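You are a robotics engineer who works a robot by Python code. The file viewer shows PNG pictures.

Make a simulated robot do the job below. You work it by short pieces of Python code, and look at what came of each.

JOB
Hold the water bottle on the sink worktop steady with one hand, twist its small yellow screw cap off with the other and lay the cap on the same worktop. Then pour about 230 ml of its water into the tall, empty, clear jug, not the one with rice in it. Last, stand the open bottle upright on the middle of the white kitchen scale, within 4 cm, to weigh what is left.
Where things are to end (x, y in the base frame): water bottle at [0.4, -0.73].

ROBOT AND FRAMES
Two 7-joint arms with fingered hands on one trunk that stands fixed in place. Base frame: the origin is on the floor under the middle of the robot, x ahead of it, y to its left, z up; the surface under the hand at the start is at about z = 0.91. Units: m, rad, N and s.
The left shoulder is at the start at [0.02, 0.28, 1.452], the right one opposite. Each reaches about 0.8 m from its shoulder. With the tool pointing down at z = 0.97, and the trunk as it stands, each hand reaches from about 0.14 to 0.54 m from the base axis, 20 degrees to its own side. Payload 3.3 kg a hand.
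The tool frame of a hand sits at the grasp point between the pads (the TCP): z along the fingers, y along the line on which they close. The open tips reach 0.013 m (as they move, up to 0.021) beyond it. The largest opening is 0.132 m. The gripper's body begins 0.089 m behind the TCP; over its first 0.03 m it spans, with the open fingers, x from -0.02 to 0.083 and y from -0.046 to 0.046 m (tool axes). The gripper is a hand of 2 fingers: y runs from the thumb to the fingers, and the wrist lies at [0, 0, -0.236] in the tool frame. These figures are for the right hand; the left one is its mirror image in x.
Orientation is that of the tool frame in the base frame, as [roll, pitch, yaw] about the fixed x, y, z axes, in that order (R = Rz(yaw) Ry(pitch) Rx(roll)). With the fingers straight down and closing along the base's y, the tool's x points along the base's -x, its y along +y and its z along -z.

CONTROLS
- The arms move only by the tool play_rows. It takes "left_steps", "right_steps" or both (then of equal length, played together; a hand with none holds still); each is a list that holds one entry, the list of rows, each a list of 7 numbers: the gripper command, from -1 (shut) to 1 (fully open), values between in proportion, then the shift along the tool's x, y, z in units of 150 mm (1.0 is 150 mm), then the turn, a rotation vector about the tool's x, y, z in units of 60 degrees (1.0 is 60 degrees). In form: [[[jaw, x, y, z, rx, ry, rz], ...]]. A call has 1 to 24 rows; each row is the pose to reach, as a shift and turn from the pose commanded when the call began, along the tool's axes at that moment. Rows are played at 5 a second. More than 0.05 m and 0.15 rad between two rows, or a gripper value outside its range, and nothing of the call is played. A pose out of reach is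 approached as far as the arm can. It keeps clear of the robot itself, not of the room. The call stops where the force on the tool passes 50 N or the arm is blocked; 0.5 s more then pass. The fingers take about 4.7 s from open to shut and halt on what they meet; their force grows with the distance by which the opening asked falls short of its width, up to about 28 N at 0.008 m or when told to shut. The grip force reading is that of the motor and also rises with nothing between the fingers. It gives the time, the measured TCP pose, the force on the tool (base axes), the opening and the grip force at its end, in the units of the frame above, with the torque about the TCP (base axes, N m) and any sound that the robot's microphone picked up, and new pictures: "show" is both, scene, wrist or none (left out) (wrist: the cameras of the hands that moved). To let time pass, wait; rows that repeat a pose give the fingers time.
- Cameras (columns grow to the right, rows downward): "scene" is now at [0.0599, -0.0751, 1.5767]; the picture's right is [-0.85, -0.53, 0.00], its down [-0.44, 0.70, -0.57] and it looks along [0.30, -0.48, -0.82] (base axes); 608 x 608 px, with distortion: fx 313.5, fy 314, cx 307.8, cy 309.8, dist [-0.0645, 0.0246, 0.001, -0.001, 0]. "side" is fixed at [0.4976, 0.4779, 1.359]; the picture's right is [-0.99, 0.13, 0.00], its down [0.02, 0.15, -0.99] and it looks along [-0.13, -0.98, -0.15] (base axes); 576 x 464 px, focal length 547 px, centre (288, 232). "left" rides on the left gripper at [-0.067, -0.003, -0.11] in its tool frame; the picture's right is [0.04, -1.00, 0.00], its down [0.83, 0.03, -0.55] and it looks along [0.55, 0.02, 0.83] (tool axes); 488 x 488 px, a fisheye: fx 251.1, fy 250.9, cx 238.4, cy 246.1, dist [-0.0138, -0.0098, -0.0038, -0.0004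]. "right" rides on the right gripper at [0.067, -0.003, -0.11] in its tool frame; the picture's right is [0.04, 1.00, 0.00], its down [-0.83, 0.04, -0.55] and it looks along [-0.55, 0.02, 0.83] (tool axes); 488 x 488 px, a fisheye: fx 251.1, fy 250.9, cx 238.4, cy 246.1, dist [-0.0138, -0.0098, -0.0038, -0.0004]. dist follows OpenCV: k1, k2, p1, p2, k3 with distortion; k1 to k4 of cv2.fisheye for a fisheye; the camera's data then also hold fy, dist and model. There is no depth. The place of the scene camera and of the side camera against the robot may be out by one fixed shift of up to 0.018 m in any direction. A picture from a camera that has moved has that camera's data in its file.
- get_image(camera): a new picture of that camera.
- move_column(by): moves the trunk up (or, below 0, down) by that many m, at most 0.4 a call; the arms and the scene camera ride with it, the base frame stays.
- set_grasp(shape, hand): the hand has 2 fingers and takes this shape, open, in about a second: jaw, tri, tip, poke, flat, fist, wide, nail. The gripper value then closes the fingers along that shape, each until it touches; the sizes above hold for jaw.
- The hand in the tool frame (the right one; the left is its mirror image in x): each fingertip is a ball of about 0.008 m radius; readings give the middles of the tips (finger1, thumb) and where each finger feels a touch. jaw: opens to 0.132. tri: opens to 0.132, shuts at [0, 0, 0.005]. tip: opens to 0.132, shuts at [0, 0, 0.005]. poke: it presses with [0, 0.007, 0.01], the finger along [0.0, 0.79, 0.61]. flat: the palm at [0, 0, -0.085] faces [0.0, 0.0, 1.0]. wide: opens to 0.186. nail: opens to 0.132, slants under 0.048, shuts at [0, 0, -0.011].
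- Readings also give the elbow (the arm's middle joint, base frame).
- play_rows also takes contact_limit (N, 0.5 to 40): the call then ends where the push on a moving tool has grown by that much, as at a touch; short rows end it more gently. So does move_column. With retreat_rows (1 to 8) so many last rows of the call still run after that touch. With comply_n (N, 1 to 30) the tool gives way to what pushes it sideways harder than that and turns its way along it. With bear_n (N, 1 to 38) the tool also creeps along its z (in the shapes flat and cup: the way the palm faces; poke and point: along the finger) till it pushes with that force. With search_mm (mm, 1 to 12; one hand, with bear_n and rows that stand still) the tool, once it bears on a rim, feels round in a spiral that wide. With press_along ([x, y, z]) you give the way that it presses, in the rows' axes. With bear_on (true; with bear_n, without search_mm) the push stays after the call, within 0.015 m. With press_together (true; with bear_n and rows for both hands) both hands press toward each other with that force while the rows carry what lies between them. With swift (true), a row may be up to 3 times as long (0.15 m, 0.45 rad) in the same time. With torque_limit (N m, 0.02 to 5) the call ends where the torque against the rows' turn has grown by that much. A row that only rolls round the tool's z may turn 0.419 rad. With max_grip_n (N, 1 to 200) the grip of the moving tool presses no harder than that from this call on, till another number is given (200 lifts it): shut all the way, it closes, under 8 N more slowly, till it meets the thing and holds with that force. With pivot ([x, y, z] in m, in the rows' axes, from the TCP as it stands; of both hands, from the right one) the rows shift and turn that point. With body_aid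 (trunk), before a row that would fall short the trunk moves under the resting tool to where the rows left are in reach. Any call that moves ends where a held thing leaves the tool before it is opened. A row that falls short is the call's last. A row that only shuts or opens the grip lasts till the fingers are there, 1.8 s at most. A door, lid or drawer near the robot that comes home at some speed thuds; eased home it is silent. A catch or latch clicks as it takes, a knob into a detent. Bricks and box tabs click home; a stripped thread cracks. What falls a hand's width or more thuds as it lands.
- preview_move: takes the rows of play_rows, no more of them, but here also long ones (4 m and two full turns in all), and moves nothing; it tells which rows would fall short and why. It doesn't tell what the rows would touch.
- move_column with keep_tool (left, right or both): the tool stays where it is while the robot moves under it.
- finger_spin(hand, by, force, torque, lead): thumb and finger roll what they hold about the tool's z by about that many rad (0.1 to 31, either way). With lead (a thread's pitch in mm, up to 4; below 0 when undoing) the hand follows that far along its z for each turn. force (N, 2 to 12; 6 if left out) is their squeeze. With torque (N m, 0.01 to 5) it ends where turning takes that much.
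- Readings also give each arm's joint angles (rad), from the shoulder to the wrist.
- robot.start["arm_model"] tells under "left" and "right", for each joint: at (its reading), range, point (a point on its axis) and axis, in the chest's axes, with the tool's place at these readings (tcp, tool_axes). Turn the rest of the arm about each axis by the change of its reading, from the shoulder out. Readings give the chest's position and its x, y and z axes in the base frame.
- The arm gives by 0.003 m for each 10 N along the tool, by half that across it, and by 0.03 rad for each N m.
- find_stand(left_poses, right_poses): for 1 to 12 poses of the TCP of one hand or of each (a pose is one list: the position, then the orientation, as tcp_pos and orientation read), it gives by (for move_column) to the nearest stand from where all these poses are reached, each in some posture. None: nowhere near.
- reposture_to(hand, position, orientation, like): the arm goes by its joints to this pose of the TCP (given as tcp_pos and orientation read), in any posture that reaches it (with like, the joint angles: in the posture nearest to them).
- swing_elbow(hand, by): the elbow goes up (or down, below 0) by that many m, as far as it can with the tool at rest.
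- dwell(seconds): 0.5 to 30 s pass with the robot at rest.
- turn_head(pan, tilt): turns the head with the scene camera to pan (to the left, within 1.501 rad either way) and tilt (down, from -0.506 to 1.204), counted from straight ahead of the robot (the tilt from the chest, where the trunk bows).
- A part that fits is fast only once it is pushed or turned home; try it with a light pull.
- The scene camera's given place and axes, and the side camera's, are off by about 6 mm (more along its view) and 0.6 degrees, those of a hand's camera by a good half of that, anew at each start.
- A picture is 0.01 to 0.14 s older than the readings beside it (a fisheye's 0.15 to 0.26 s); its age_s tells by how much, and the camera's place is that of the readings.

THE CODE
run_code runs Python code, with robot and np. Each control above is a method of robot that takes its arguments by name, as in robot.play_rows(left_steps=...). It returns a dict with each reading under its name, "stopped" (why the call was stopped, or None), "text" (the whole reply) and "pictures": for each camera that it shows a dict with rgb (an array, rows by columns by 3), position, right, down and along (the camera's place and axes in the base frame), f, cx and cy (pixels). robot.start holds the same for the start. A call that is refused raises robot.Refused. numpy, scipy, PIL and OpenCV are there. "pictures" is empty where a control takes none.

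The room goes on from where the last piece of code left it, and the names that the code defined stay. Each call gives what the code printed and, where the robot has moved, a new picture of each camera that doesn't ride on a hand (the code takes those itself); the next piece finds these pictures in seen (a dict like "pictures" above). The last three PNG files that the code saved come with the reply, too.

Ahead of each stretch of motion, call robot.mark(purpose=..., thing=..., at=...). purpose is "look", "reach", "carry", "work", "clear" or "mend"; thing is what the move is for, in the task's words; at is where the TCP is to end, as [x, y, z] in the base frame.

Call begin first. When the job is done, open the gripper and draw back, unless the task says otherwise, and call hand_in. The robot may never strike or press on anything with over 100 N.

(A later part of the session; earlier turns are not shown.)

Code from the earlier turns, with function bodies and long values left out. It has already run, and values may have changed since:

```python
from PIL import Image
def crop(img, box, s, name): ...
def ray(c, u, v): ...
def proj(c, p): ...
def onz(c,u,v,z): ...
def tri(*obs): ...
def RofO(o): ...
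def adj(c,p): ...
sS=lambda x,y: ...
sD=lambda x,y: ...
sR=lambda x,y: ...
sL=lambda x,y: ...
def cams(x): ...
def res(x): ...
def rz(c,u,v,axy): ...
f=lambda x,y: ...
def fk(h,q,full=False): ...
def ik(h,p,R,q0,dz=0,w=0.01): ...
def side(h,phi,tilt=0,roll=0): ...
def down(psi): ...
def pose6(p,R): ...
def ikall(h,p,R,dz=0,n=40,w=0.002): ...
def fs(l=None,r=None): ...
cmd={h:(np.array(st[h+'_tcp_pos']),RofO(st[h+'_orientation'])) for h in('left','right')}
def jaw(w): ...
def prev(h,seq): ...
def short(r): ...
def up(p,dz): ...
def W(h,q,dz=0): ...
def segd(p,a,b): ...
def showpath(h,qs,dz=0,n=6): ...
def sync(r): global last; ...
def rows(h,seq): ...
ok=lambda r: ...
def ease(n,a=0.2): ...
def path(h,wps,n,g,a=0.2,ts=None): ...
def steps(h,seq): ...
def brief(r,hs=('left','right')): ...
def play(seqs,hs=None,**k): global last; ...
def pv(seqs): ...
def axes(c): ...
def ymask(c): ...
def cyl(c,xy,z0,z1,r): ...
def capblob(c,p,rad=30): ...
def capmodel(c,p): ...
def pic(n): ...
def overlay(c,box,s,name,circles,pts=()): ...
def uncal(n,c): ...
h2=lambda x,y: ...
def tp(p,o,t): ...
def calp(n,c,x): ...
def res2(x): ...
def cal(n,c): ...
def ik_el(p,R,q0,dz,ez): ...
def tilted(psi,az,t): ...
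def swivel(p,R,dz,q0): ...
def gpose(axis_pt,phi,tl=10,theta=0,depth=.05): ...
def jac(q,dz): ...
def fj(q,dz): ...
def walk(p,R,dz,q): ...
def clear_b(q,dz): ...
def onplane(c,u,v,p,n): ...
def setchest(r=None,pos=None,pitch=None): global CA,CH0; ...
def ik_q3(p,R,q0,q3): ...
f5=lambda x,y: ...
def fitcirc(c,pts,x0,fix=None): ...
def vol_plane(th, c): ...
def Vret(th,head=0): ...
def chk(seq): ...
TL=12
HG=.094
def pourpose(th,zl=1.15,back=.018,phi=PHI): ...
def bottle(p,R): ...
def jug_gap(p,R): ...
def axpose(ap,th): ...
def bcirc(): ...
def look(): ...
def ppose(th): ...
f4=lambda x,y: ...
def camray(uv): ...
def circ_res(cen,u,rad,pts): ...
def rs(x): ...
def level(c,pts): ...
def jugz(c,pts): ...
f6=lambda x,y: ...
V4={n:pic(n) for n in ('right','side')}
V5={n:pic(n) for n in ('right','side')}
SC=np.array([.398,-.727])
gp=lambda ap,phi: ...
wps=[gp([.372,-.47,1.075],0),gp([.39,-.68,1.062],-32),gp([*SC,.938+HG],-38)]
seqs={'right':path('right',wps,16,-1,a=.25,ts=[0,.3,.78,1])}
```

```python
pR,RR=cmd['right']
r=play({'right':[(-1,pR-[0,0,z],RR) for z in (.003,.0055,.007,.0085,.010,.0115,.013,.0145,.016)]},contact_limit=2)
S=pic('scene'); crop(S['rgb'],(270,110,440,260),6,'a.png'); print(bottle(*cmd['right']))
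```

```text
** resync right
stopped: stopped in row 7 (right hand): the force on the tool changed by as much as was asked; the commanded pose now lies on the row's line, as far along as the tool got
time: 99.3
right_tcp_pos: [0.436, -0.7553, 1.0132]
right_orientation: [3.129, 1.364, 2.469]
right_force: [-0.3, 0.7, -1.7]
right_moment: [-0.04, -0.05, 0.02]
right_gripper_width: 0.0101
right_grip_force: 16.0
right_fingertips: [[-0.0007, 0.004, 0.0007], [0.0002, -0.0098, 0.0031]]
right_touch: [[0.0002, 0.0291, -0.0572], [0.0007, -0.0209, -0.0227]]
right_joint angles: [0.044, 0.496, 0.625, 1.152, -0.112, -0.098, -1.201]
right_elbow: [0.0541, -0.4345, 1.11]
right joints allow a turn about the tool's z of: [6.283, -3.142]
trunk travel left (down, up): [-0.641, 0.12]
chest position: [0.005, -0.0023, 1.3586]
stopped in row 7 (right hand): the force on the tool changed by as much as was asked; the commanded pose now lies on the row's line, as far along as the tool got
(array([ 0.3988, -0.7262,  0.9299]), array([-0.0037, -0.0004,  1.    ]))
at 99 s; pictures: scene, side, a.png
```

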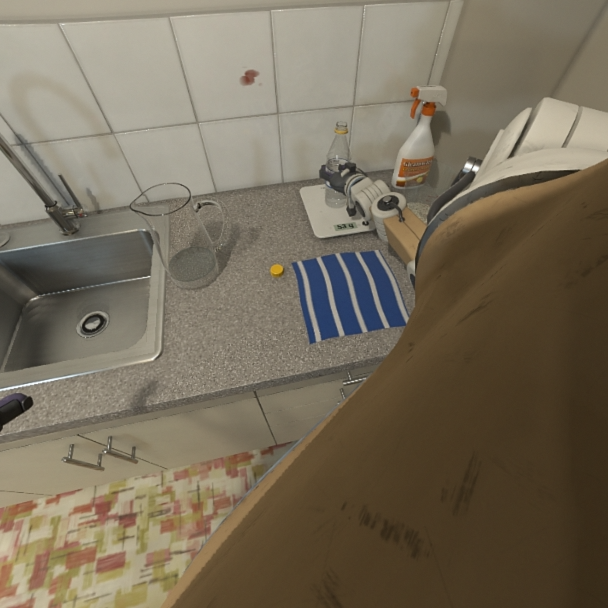

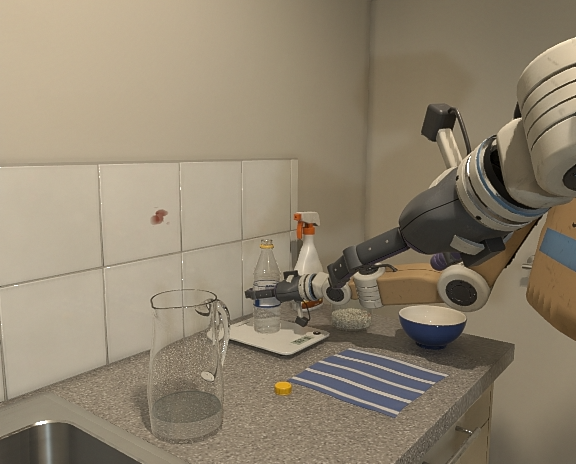

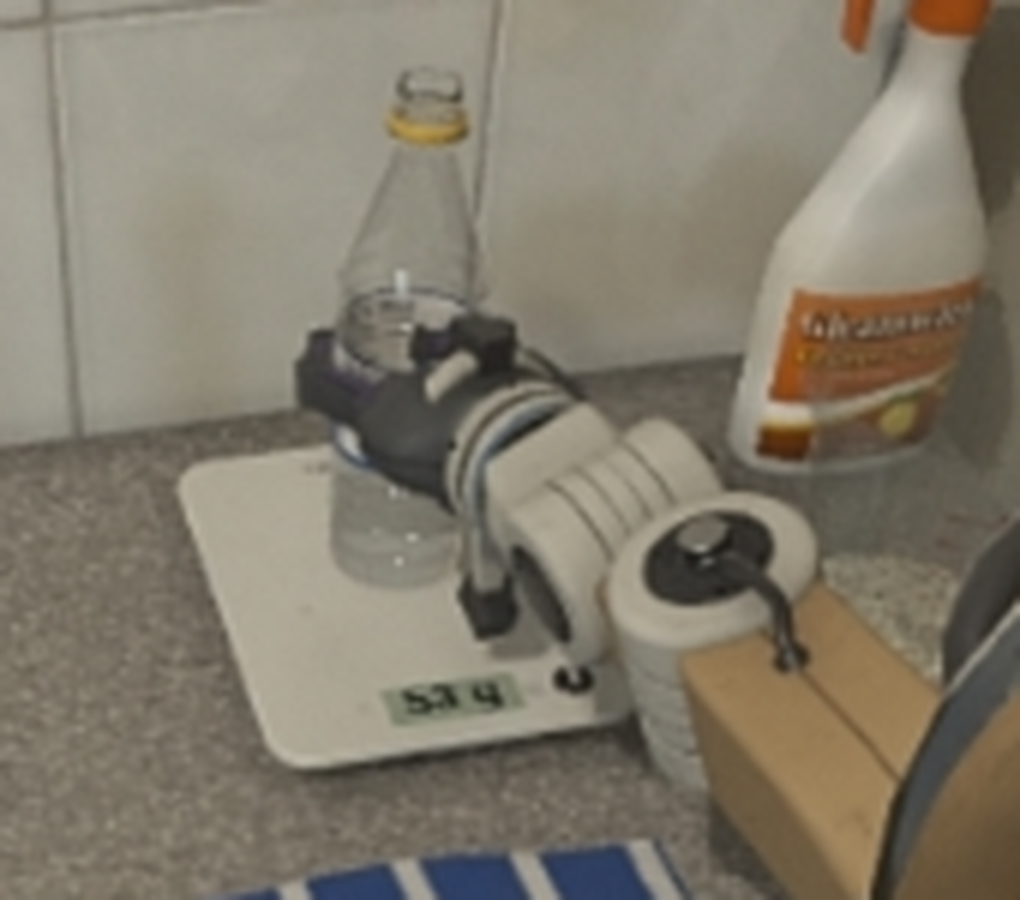

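```python
pR,RR=cmd['right']; END=pR-.17*RR[:,2]+[0,0,.03]
robot.mark(purpose='clear',thing='water bottle',at=[float(v) for v in END])
r=play({'right':[(jaw(.1),pR,RR)]*7})
if r['right_gripper_width']>.085:
    seqs={'right':path('right',[(pR-.09*RR[:,2]+[0,0,.005],RR),(END,RR)],9,jaw(.1),a=.3)}
    if pv(seqs): r=play(seqs)
V8={n:pic(n) for n in ('right','side','scene','left')}
c=[([*SC,.93+h],r_) for h,r_ in((.002,.029),(.199,.0155))]
overlay(V8['scene'],(270,110,440,260),6,'a.png',c,[[.4,-.73,.93]]); overlay(V8['side'],(210,220,360,370),6,'b.png',c,[[.4,-.73,.93]])
Image.fromarray(np.asarray(V8['right']['rgb']).astype(np.uint8)).rotate(180).resize((976,976),Image.LANCZOS).save('c.png')
```

```text
stopped: None
time: 102.0
right_tcp_pos: [0.4359, -0.7556, 1.013]
right_orientation: [3.129, 1.362, 2.469]
right_force: [-0.8, -0.2, -0.2]
right_mean force: [0.14, 0.19, -0.26]
right_moment: [-0.01, 0.03, -0.01]
right_gripper_width: 0.1005
right_grip_force: 0.1
right_fingertips: [[-0.0004, 0.0585, 0.0046], [0.0005, -0.0573, 0.0048]]
right_joint angles: [0.045, 0.497, 0.625, 1.147, -0.112, -0.096, -1.201]
right_elbow: [0.0564, -0.4321, 1.1147]
right joints allow a turn about the tool's z of: [6.283, -3.142]
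trunk travel left (down, up): [-0.641, 0.12]
chest position: [0.0049, -0.0019, 1.3586]
{'right': (np.float64(0.028), 0.0)}
every row is in reach
right fingertips at the last pose, as now bent (base frame): [[0.344, -0.611, 1.076], [0.273, -0.703, 1.076]]
stopped: None
time: 104.6
right_tcp_pos: [0.3046, -0.653, 1.0782]
right_orientation: [3.129, 1.362, 2.47]
right_force: [0.1, -1.1, -0.4]
right_moment: [-0.03, 0.03, 0.02]
right_gripper_width: 0.1005
right_grip_force: 0.0
right_fingertips: [[-0.0004, 0.0585, 0.0046], [0.0005, -0.0573, 0.0048]]
right_joint angles: [-0.497, 0.185, 0.829, 2.039, -0.164, -0.386, -1.044]
right_elbow: [-0.0978, -0.3553, 1.1024]
right joints allow a turn about the tool's z of: [4.363, -2.269]
trunk travel left (down, up): [-0.641, 0.12]
chest position: [0.0028, -0.0015, 1.3588]
at 105 s; pictures: scene, side, a.png, b.png, c.png
```

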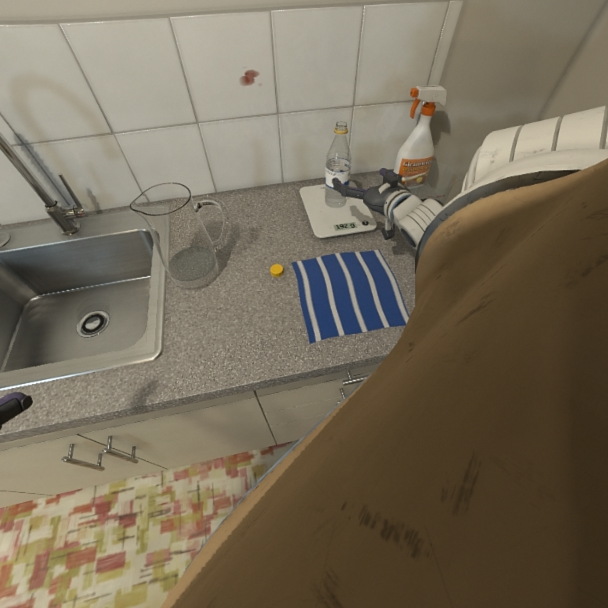

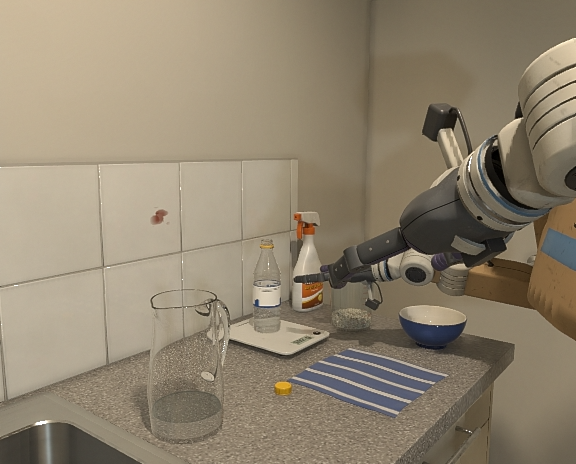

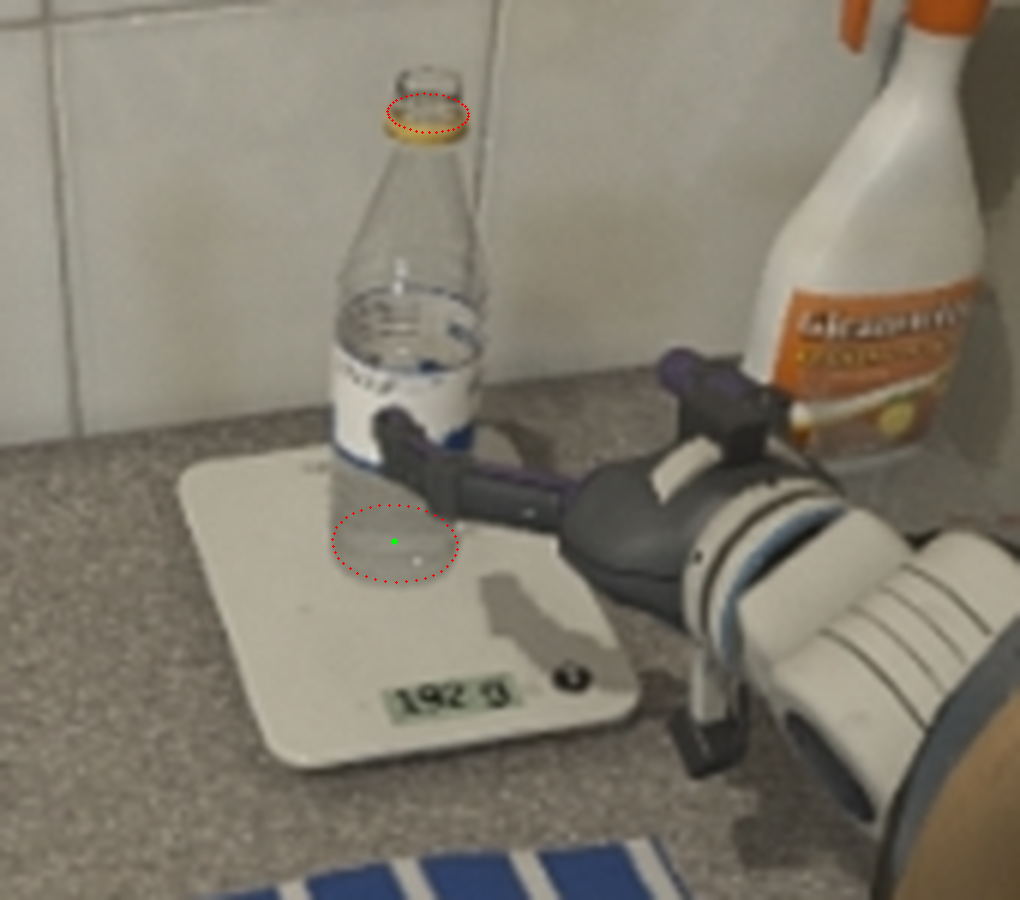

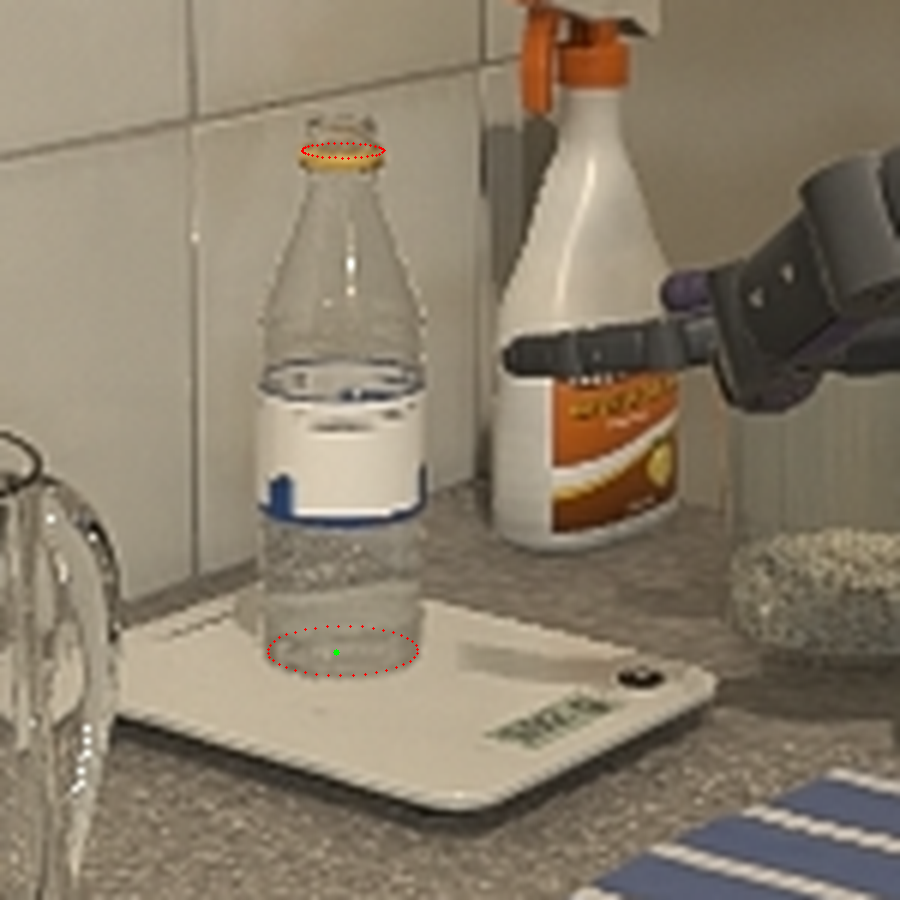

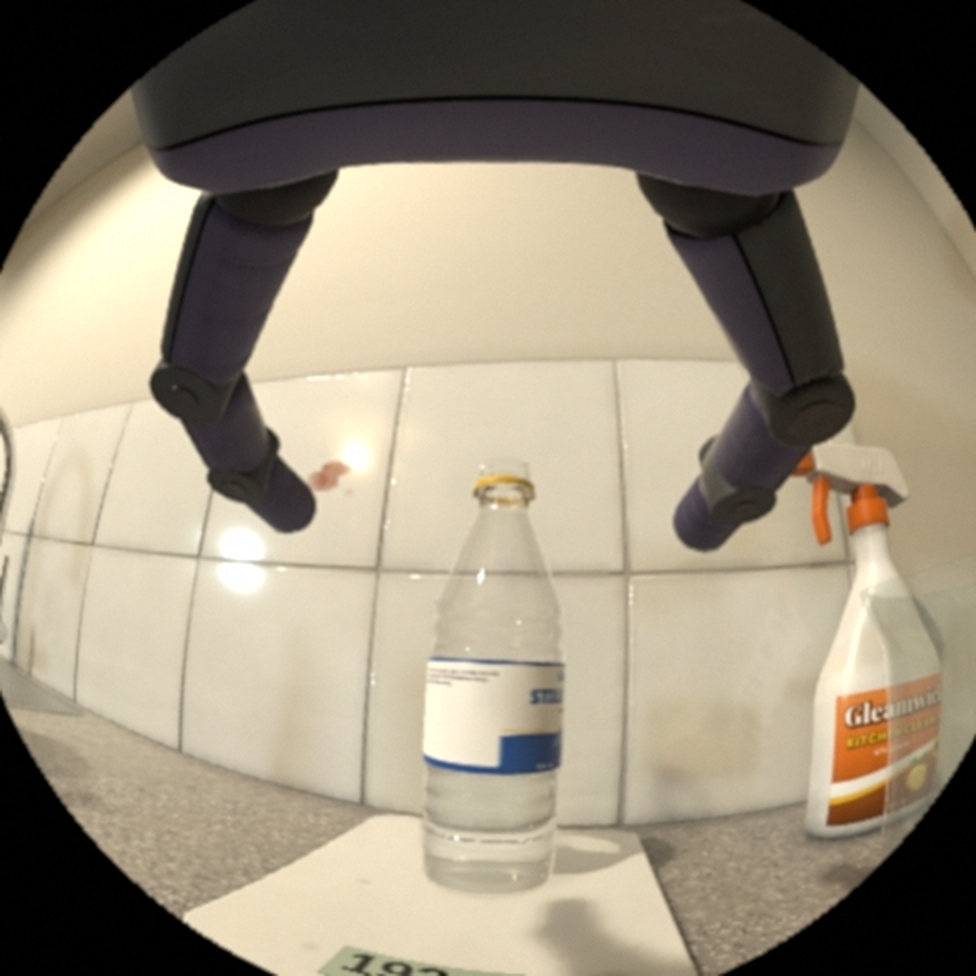

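Request:
hand_in()

```text
Handed in.
```

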